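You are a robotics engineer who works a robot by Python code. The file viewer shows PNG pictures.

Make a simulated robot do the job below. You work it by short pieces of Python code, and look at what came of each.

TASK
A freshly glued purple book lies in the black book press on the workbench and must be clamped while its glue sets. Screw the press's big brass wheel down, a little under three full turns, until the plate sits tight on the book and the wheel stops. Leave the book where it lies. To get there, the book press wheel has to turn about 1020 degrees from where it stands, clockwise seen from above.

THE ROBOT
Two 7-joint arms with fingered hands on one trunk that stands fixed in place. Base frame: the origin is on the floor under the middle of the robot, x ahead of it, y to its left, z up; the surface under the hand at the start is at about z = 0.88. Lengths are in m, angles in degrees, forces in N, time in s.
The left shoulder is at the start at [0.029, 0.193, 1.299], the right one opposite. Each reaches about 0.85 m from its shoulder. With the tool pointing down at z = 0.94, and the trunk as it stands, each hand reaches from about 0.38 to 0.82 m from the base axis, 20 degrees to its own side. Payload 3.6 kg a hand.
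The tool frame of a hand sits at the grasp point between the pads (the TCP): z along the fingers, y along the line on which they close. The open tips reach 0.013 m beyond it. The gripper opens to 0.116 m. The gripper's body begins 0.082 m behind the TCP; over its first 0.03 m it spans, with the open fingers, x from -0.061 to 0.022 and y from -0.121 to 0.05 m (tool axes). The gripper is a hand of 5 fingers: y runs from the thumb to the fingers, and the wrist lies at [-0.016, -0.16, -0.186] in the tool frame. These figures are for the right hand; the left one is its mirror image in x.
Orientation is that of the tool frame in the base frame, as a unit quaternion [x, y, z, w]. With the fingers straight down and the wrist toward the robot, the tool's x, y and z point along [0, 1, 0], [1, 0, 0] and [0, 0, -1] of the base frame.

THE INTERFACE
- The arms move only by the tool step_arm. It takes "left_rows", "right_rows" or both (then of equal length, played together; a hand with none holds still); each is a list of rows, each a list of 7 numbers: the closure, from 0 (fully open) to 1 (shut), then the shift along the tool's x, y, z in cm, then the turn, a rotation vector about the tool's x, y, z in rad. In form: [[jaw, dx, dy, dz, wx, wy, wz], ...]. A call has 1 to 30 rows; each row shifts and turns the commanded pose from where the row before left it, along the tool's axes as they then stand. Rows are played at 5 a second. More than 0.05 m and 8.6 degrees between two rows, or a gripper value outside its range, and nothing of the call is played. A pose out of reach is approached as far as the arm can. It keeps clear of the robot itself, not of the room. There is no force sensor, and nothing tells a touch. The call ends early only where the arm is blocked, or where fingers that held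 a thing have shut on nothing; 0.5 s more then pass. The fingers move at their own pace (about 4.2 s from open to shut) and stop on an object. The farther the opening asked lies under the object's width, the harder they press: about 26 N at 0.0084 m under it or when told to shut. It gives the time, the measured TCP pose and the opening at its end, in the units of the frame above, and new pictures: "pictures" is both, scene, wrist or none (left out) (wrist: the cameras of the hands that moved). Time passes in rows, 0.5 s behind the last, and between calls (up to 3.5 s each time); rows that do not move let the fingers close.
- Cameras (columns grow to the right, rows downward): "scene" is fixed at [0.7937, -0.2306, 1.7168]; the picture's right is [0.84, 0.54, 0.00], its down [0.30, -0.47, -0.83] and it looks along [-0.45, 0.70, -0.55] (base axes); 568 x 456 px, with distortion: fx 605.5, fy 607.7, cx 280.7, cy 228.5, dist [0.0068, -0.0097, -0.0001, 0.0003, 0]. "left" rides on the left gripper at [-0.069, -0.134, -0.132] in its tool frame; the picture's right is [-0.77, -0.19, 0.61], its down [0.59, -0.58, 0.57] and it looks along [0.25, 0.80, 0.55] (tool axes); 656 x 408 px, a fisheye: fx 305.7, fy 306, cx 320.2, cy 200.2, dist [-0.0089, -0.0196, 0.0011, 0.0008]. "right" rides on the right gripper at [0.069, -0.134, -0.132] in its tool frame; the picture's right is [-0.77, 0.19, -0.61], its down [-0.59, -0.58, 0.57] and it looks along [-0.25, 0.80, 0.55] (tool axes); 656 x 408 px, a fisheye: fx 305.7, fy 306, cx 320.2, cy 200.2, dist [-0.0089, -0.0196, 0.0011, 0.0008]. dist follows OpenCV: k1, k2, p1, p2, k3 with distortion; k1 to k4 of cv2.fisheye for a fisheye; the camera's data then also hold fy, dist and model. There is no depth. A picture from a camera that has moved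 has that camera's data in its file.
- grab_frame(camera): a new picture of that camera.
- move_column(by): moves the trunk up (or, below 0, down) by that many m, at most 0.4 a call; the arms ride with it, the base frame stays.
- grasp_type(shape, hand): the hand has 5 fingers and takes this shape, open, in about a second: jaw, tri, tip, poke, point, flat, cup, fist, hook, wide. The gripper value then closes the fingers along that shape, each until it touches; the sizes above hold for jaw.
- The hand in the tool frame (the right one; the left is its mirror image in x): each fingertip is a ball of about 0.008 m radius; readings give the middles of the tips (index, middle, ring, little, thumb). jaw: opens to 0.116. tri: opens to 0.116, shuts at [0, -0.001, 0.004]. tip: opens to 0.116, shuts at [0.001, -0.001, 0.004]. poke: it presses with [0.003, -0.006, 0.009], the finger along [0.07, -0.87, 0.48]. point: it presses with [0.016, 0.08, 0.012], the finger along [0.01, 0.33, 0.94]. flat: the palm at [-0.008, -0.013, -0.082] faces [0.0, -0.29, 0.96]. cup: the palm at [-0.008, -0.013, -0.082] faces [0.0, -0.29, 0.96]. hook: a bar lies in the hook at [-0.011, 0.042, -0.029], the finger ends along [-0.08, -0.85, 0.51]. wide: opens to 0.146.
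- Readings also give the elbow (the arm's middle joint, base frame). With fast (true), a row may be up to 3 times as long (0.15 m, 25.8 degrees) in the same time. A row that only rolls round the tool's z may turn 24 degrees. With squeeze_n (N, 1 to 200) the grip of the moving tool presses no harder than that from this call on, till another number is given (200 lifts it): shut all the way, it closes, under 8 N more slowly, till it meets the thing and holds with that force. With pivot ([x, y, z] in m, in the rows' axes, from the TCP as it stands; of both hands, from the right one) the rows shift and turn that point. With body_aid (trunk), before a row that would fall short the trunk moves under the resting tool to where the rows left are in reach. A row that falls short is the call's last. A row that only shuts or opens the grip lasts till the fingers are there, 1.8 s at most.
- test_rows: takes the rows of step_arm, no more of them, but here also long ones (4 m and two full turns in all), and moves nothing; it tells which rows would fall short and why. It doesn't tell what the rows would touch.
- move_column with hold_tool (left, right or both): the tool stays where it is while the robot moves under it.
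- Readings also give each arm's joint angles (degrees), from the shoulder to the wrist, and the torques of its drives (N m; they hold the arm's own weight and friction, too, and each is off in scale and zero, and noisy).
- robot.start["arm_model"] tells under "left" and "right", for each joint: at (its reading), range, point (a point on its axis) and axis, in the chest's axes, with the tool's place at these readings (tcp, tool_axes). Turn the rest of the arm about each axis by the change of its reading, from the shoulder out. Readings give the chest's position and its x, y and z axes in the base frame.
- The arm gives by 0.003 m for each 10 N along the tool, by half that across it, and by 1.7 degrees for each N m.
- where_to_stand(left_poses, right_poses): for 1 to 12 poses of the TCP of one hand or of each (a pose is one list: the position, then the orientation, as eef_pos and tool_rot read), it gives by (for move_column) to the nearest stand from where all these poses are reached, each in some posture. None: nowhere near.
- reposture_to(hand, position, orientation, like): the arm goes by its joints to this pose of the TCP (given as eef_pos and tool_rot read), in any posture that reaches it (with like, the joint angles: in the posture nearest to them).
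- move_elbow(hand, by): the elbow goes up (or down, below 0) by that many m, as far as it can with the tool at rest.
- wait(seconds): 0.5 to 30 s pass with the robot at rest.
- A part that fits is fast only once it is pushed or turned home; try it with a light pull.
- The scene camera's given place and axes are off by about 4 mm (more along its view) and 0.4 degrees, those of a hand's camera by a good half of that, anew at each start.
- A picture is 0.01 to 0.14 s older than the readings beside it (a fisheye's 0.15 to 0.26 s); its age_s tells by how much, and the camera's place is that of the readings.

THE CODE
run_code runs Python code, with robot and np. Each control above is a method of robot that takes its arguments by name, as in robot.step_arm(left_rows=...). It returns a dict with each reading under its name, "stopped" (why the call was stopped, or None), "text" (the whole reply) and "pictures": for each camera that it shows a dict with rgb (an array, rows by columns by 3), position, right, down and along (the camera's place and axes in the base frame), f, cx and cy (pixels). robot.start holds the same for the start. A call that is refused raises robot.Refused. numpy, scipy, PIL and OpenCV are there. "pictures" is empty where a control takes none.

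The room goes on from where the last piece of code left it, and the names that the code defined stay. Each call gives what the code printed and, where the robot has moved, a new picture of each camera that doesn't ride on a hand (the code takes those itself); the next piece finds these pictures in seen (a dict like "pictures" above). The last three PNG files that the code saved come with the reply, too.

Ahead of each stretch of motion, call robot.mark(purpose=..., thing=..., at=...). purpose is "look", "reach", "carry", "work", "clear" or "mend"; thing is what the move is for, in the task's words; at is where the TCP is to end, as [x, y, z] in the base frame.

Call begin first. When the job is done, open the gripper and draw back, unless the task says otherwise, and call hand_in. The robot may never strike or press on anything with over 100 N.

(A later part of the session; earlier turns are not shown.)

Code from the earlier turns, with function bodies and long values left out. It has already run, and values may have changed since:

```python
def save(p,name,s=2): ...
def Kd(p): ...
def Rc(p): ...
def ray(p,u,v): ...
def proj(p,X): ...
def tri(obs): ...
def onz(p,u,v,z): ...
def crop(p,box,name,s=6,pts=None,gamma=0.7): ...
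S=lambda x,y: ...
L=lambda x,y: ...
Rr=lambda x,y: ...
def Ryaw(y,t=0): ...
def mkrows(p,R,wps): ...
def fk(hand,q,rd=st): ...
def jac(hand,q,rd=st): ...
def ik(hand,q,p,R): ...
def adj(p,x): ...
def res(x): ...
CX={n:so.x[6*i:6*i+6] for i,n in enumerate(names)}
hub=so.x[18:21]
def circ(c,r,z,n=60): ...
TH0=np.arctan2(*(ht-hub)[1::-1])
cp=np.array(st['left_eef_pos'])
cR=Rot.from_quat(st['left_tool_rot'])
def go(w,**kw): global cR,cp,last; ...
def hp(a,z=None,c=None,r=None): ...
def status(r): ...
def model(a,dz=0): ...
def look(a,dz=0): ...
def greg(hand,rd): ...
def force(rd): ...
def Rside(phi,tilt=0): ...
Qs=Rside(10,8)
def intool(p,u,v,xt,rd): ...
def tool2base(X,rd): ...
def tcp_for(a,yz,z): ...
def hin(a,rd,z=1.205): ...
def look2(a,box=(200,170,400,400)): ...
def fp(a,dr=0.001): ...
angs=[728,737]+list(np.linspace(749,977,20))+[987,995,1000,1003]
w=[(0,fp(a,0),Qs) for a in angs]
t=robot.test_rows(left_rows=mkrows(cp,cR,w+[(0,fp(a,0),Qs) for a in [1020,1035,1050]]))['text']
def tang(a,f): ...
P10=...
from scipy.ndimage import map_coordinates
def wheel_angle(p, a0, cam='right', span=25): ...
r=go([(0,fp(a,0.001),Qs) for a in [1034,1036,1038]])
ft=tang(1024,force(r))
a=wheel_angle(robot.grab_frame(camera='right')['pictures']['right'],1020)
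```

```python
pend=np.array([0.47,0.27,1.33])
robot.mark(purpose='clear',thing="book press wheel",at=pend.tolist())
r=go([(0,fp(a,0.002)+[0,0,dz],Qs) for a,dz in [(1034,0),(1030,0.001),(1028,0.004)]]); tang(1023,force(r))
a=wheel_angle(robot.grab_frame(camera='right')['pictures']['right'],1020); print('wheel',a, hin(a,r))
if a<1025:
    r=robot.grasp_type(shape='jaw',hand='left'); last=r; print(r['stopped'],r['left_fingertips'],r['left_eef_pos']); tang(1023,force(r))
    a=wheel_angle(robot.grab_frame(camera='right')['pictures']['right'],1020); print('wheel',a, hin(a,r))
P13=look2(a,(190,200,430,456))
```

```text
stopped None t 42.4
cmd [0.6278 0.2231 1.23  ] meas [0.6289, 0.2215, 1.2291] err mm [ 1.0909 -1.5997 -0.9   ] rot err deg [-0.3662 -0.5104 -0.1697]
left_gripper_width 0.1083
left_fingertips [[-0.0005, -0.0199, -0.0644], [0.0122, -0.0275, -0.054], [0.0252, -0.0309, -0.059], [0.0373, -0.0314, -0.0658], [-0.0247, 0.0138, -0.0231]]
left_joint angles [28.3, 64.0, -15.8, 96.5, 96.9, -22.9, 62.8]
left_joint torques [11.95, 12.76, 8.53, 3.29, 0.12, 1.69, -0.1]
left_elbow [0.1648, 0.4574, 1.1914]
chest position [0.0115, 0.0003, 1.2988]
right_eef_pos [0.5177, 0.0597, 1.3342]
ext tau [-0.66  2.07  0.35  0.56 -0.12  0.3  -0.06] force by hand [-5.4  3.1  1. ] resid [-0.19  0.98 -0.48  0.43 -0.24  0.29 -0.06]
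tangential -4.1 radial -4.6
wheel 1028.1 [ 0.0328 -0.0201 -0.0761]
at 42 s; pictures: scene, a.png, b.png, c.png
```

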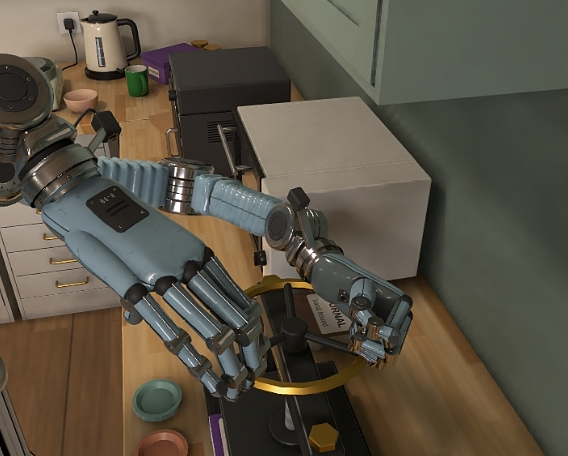

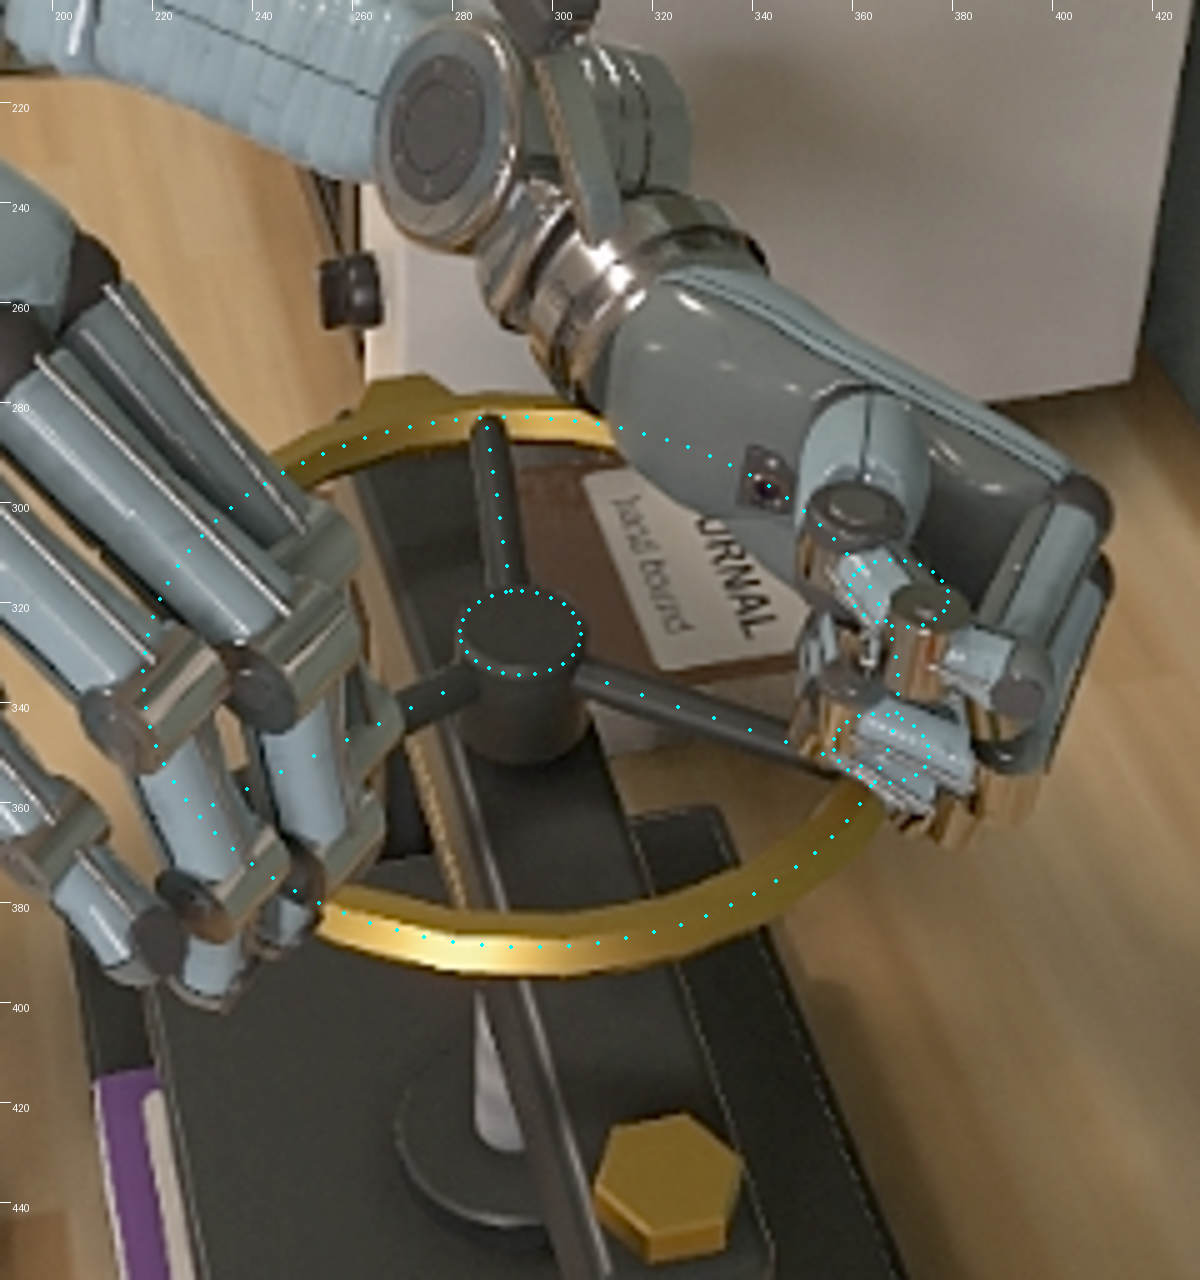

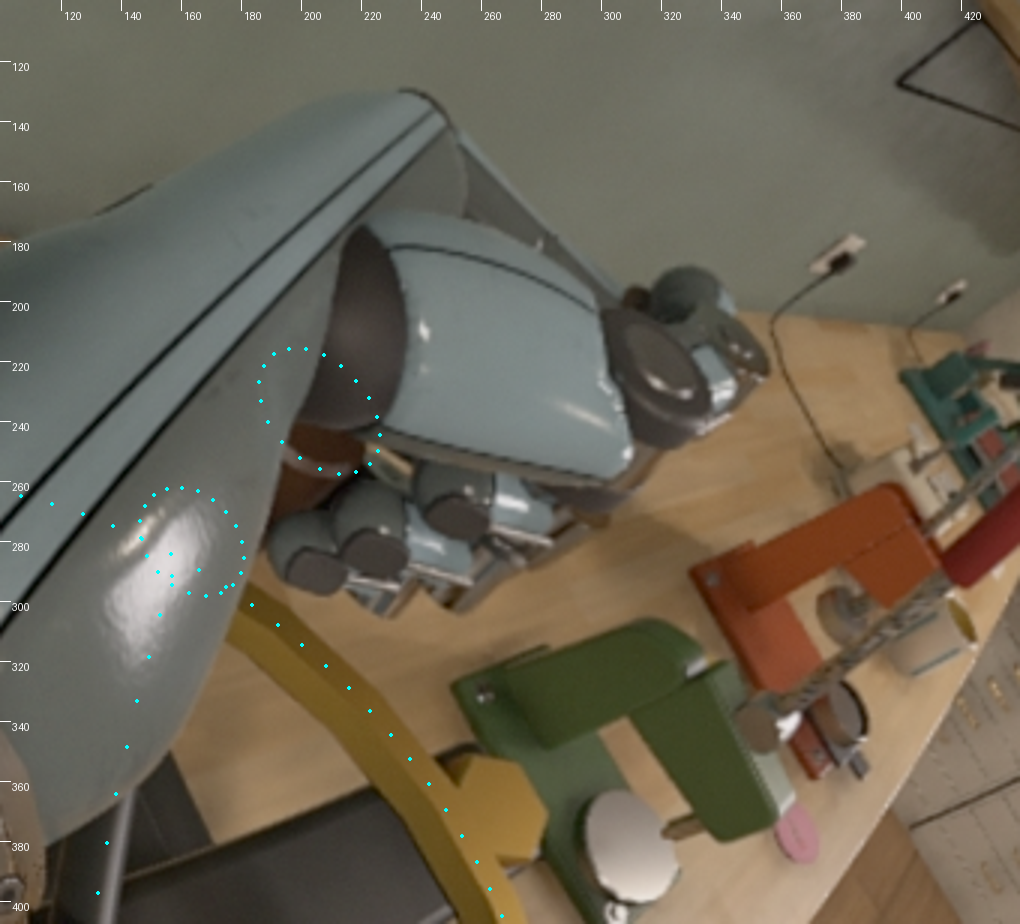

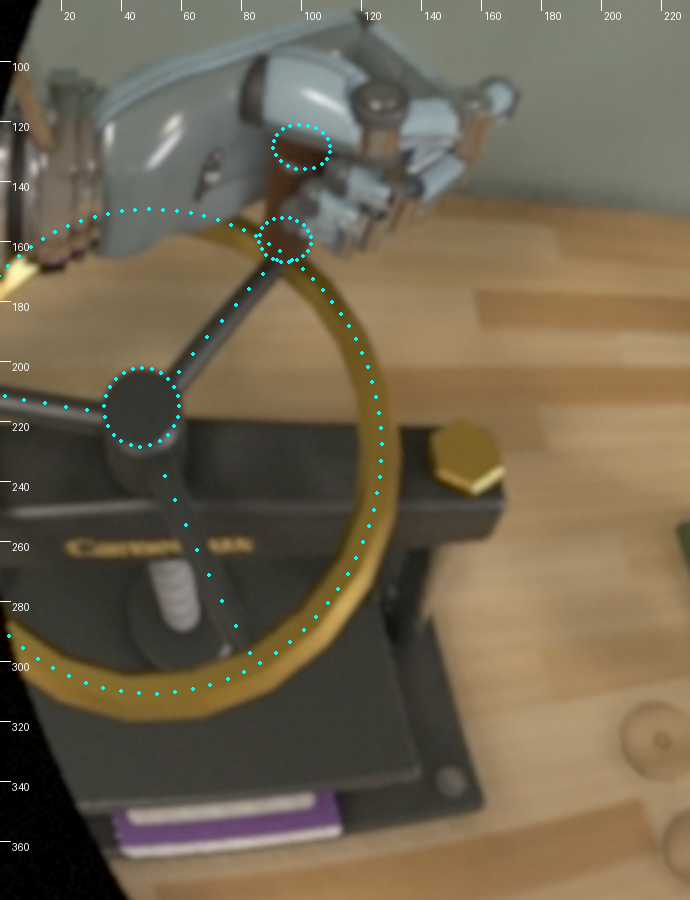

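```python
robot.mark(purpose='work',thing="book press wheel",at=[float(x) for x in fp(1046,0.003)])
r=go([(0,fp(a,0.003)+[0,0,0.002],Qs) for a in [1032,1036,1039,1042,1044,1046]]); ft=tang(1030,force(r))
a=wheel_angle(robot.grab_frame(camera='right')['pictures']['right'],1025,span=20); print('wheel',a)
print(hin(a,r)); P14=look2(a,(190,200,430,456))
```

```text
stopped None t 44.1
cmd [0.6278 0.1911 1.228 ] meas [0.6284, 0.2148, 1.2269] err mm [ 0.6005 23.722  -1.1   ] rot err deg [ 1.1624 -0.4177 -0.5379]
left_gripper_width 0.1083
left_fingertips [[-0.0005, -0.0199, -0.0644], [0.0131, -0.0267, -0.0548], [0.0266, -0.0306, -0.0608], [0.0379, -0.0312, -0.0669], [-0.0255, 0.0132, -0.0222]]
left_joint angles [32.4, 65.2, -21.5, 98.2, 90.3, -21.1, 69.9]
left_joint torques [18.75, -3.67, 2.94, 19.26, 2.97, 0.61, 0.79]
left_elbow [0.1716, 0.4575, 1.2018]
chest position [0.0126, 0.0126, 1.3003]
right_eef_pos [0.5176, 0.0691, 1.3341]
ext tau [  5.7  -13.76  -5.38  16.77   2.83  -0.87   0.83] force by hand [ -1.8 -37.4   3. ] resid [-2.29 -1.03 -0.25 -0.    0.5   0.45  1.15]
tangential 37.0 radial -5.2
wheel 1030.4
[ 0.0327 -0.0193 -0.0779]
at 44 s; pictures: scene, a.png, b.png, c.png
```

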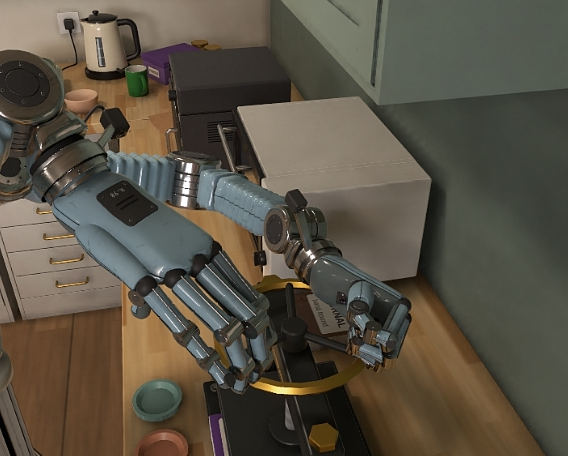

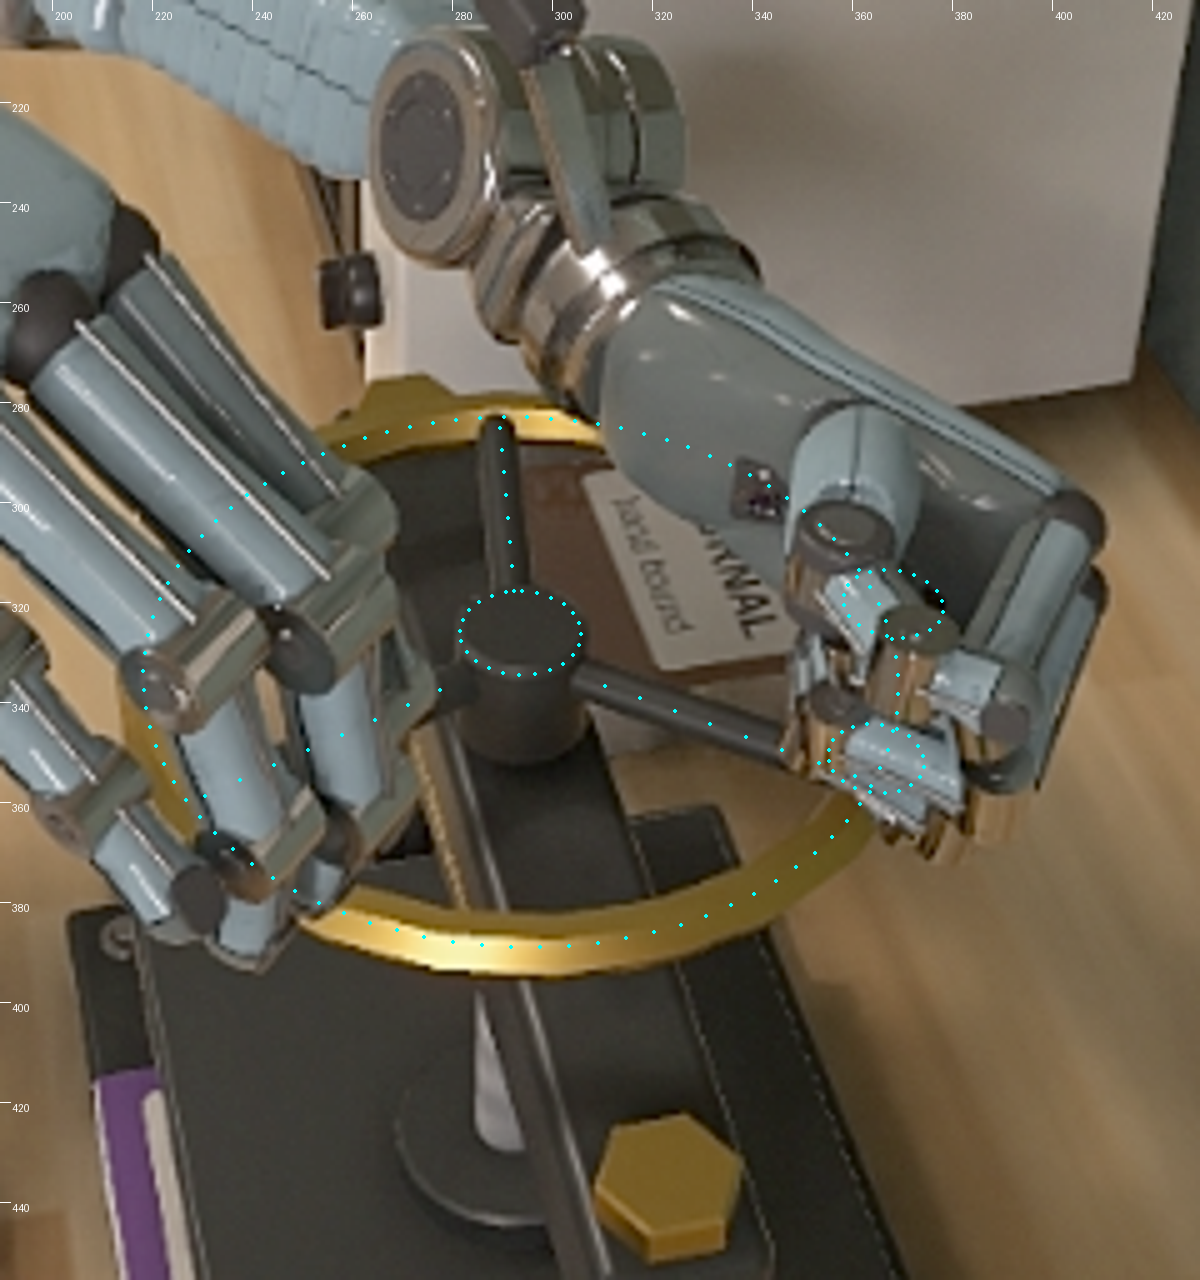

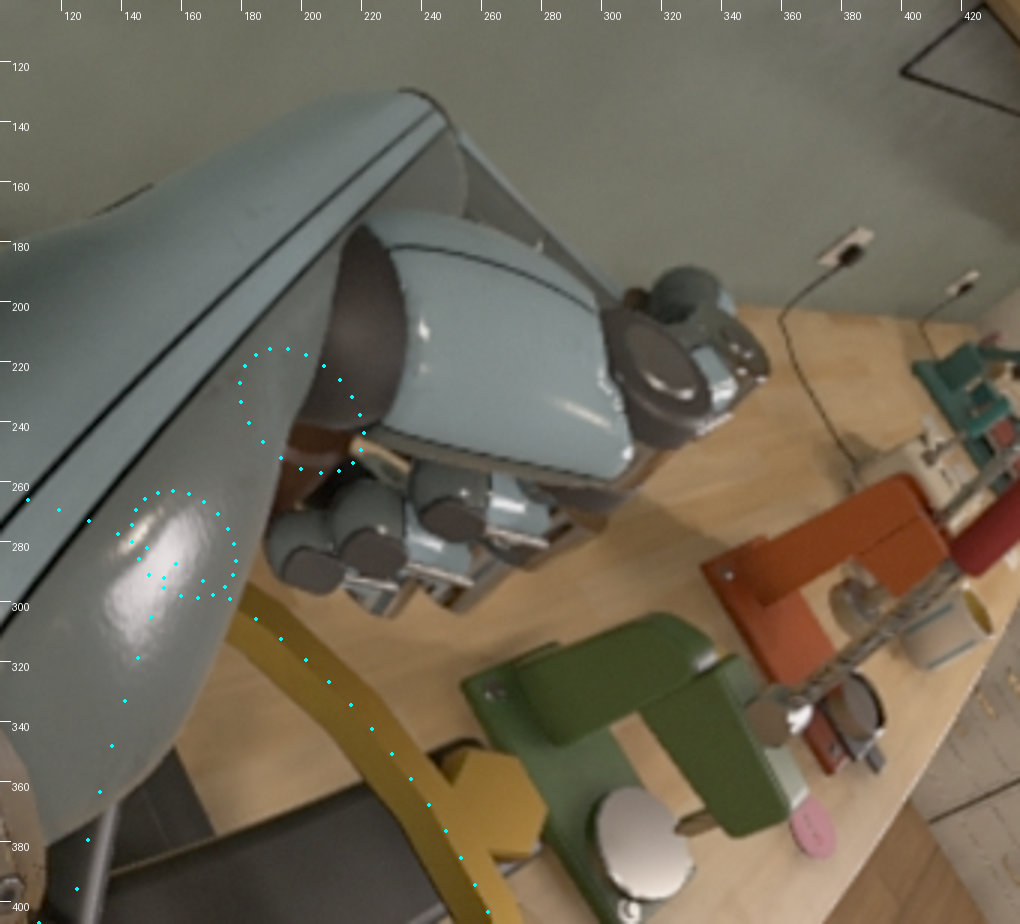

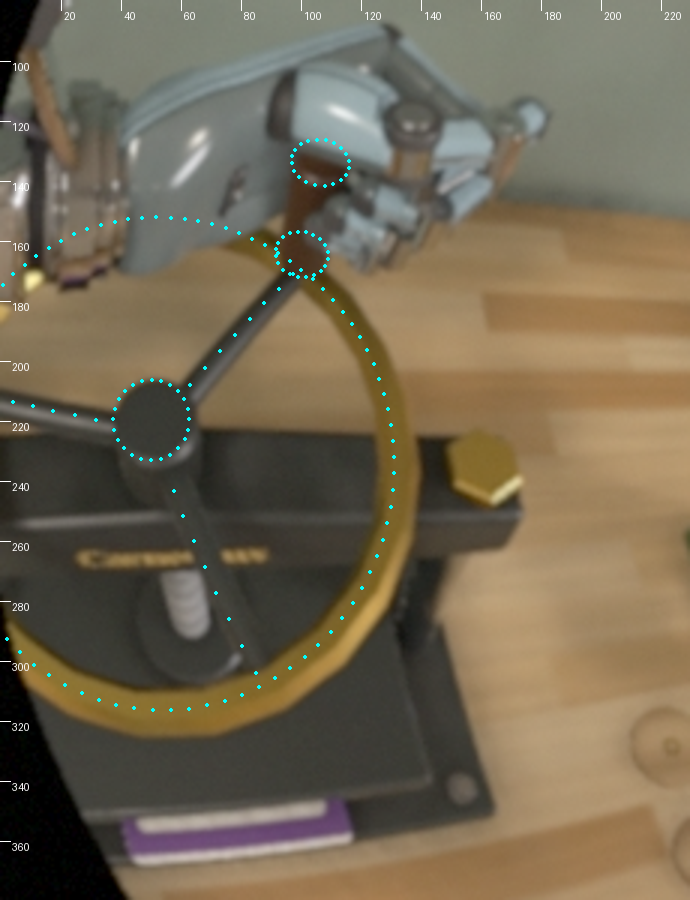

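```python
pend=np.array([0.49,0.26,1.34])
robot.mark(purpose='clear',thing="book press wheel",at=pend.tolist())
r=go([(0,fp(a,0.003)+[0,0,dz],Qs) for a,dz in [(1042,0.002),(1037,0.002),(1033,0.003),(1031,0.005)]]); tang(1030,force(r))
r=robot.grasp_type(shape='jaw',hand='left'); last=r; print(r['stopped'],r['left_fingertips'],r['left_eef_pos']); f=force(r); tang(1030,f)
p0=cp.copy(); c1=p0+[-0.015,0.018,0.07]; c2=p0+[-0.02,0.02,0.11]; n=11; w=[]
for i in range(1,n+1):
    s=0.5-0.5*np.cos(np.pi*i/n); w.append((0,(1-s)**3*p0+3*s*(1-s)**2*c1+3*s*s*(1-s)*c2+s**3*pend,Qs))
t=robot.test_rows(left_rows=mkrows(cp,cR,w))['text']; print(t[:200])
if t.startswith('every') and np.linalg.norm(f)<15:
    r=go(w); force(r)
a=wheel_angle(robot.grab_frame(camera='right')['pictures']['right'],1025,span=20); print('wheel',a)
P15=look2(a,(190,200,430,456))
save(P15['left'],'b.png')
```

```text
stopped None t 45.3
cmd [0.6293 0.2179 1.231 ] meas [0.6306, 0.2164, 1.2284] err mm [ 1.2628 -1.4701 -2.6   ] rot err deg [ 0.0805 -0.2414 -0.0618]
left_gripper_width 0.1083
left_fingertips [[-0.0005, -0.0199, -0.0644], [0.0118, -0.0278, -0.0538], [0.0266, -0.0306, -0.0608], [0.0374, -0.0327, -0.066], [-0.0255, 0.0132, -0.0222]]
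left_joint angles [29.7, 65.3, -18.4, 96.9, 95.7, -21.4, 65.1]
left_joint torques [13.89, 11.18, 8.99, 5.71, 0.57, 1.96, -0.07]
left_elbow [0.1688, 0.4579, 1.1967]
chest position [0.0093, 0.0016, 1.3008]
right_eef_pos [0.5173, 0.0586, 1.3348]
ext tau [ 1.17  0.57  0.7   3.16  0.37  0.54 -0.03] force by hand [-6.4 -1.5  3.5] resid [-0.52  0.67 -0.49  0.42 -0.19  0.37 -0.04]
tangential 0.9 radial -6.5
None [[-0.0081, 0.0649, 0.0007], [0.0108, 0.0598, 0.0051], [0.0278, 0.0539, 0.0027], [0.0454, 0.0566, -0.0116], [-0.0058, -0.0644, 0.0053]] [0.6306, 0.2192, 1.2301]
ext tau [-0.12  0.94 -0.85  1.16 -0.03  0.17 -0.08] force by hand [-2.  -0.7  0.1] resid [-0.12  1.15 -0.67  0.38 -0.15  0.35 -0.05]
tangential 0.5 radial -2.0
every row is in reach
left fingertips at the last pose, as now bent (base frame): [[0.555, 0.269, 1.341], [0.55, 0.266, 1.323], [0.541, 0.268, 1.306], [0.54, 0.287, 1.291], [0.426, 0.243, 1.351]]
stopped None t 49.0
cmd [0.49 0.26 1.34] meas [0.4905, 0.2591, 1.3394] err mm [ 0.5 -0.9 -0.6] rot err deg [-0.0818 -0.2145  0.2299]
left_gripper_width 0.1158
left_fingertips [[-0.0089, 0.0662, 0.0041], [0.0107, 0.0663, 0.0052], [0.0285, 0.0672, -0.0006], [0.0445, 0.0659, -0.0201], [-0.001, -0.0666, 0.0043]]
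left_joint angles [-6.8, 82.4, 24.4, 118.9, 106.6, -26.3, 75.1]
left_joint torques [6.76, 11.64, 7.59, 0.04, 0.11, 1.57, -0.23]
left_elbow [0.0407, 0.5057, 1.2717]
chest position [0.0098, -0.0003, 1.3021]
right_eef_pos [0.5172, 0.0595, 1.3338]
ext tau [ 0.01  0.15 -0.31  0.05 -0.02  0.06 -0.19] force by hand [ 2.3 -1.3 -0.2] resid [-0.08  0.   -0.02 -0.01  0.01  0.05 -0.19]
wheel 1029.8
at 49 s; pictures: scene, a.png, c.png, b.png
```

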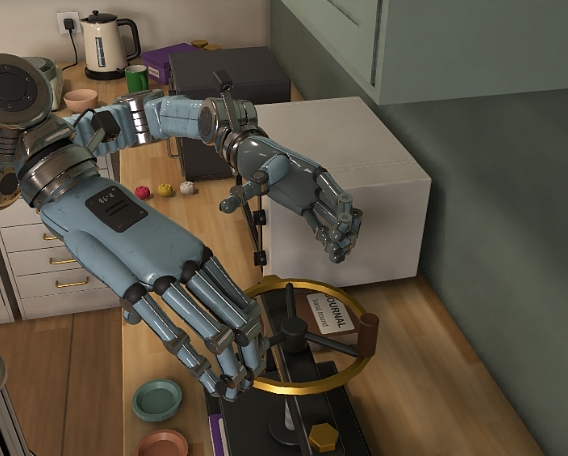

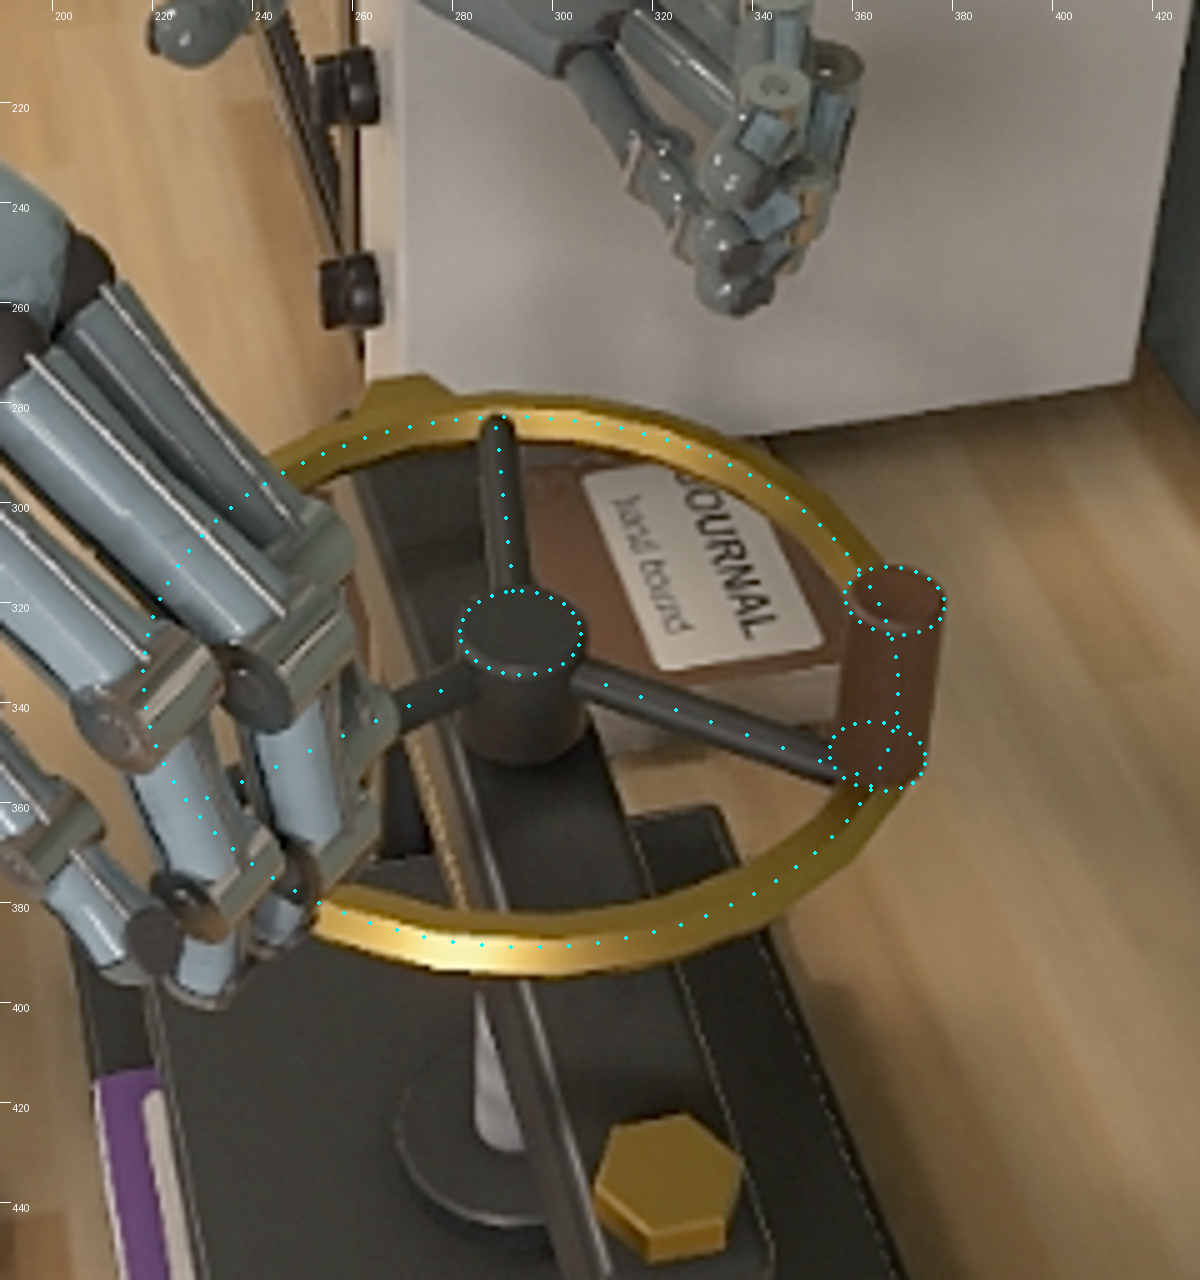

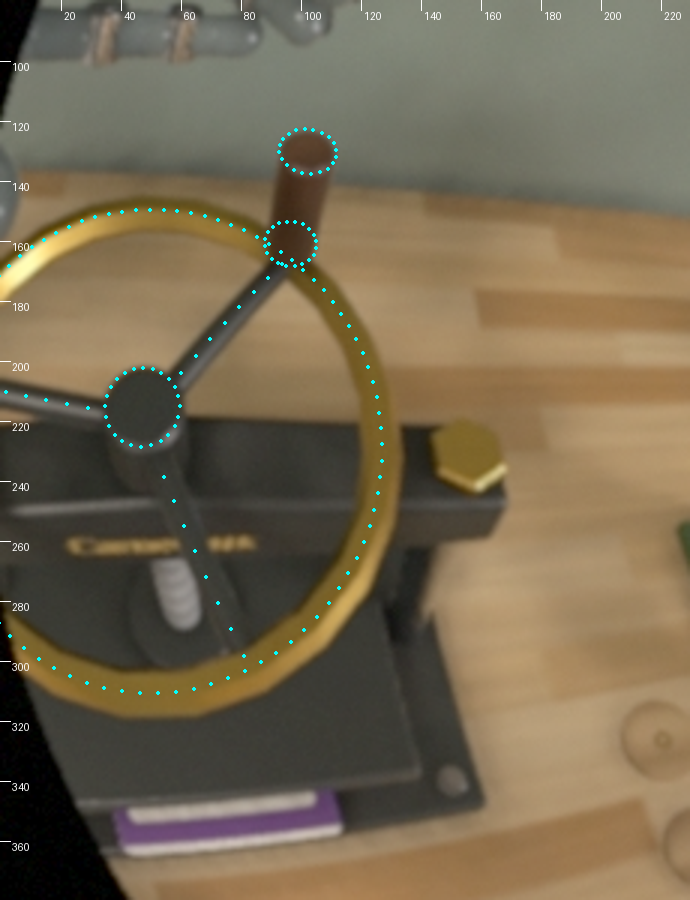

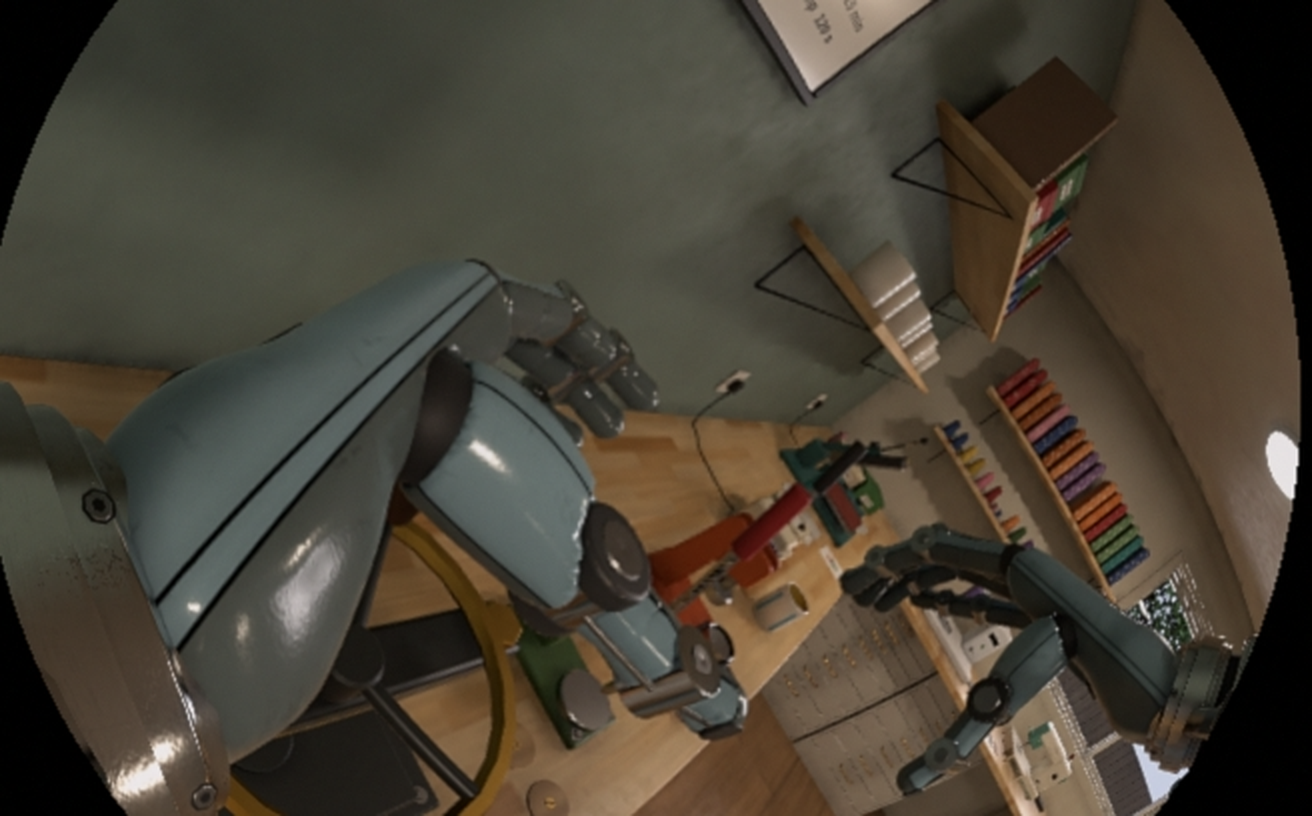

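Request:
hand_in()

```text
Handed in.
```

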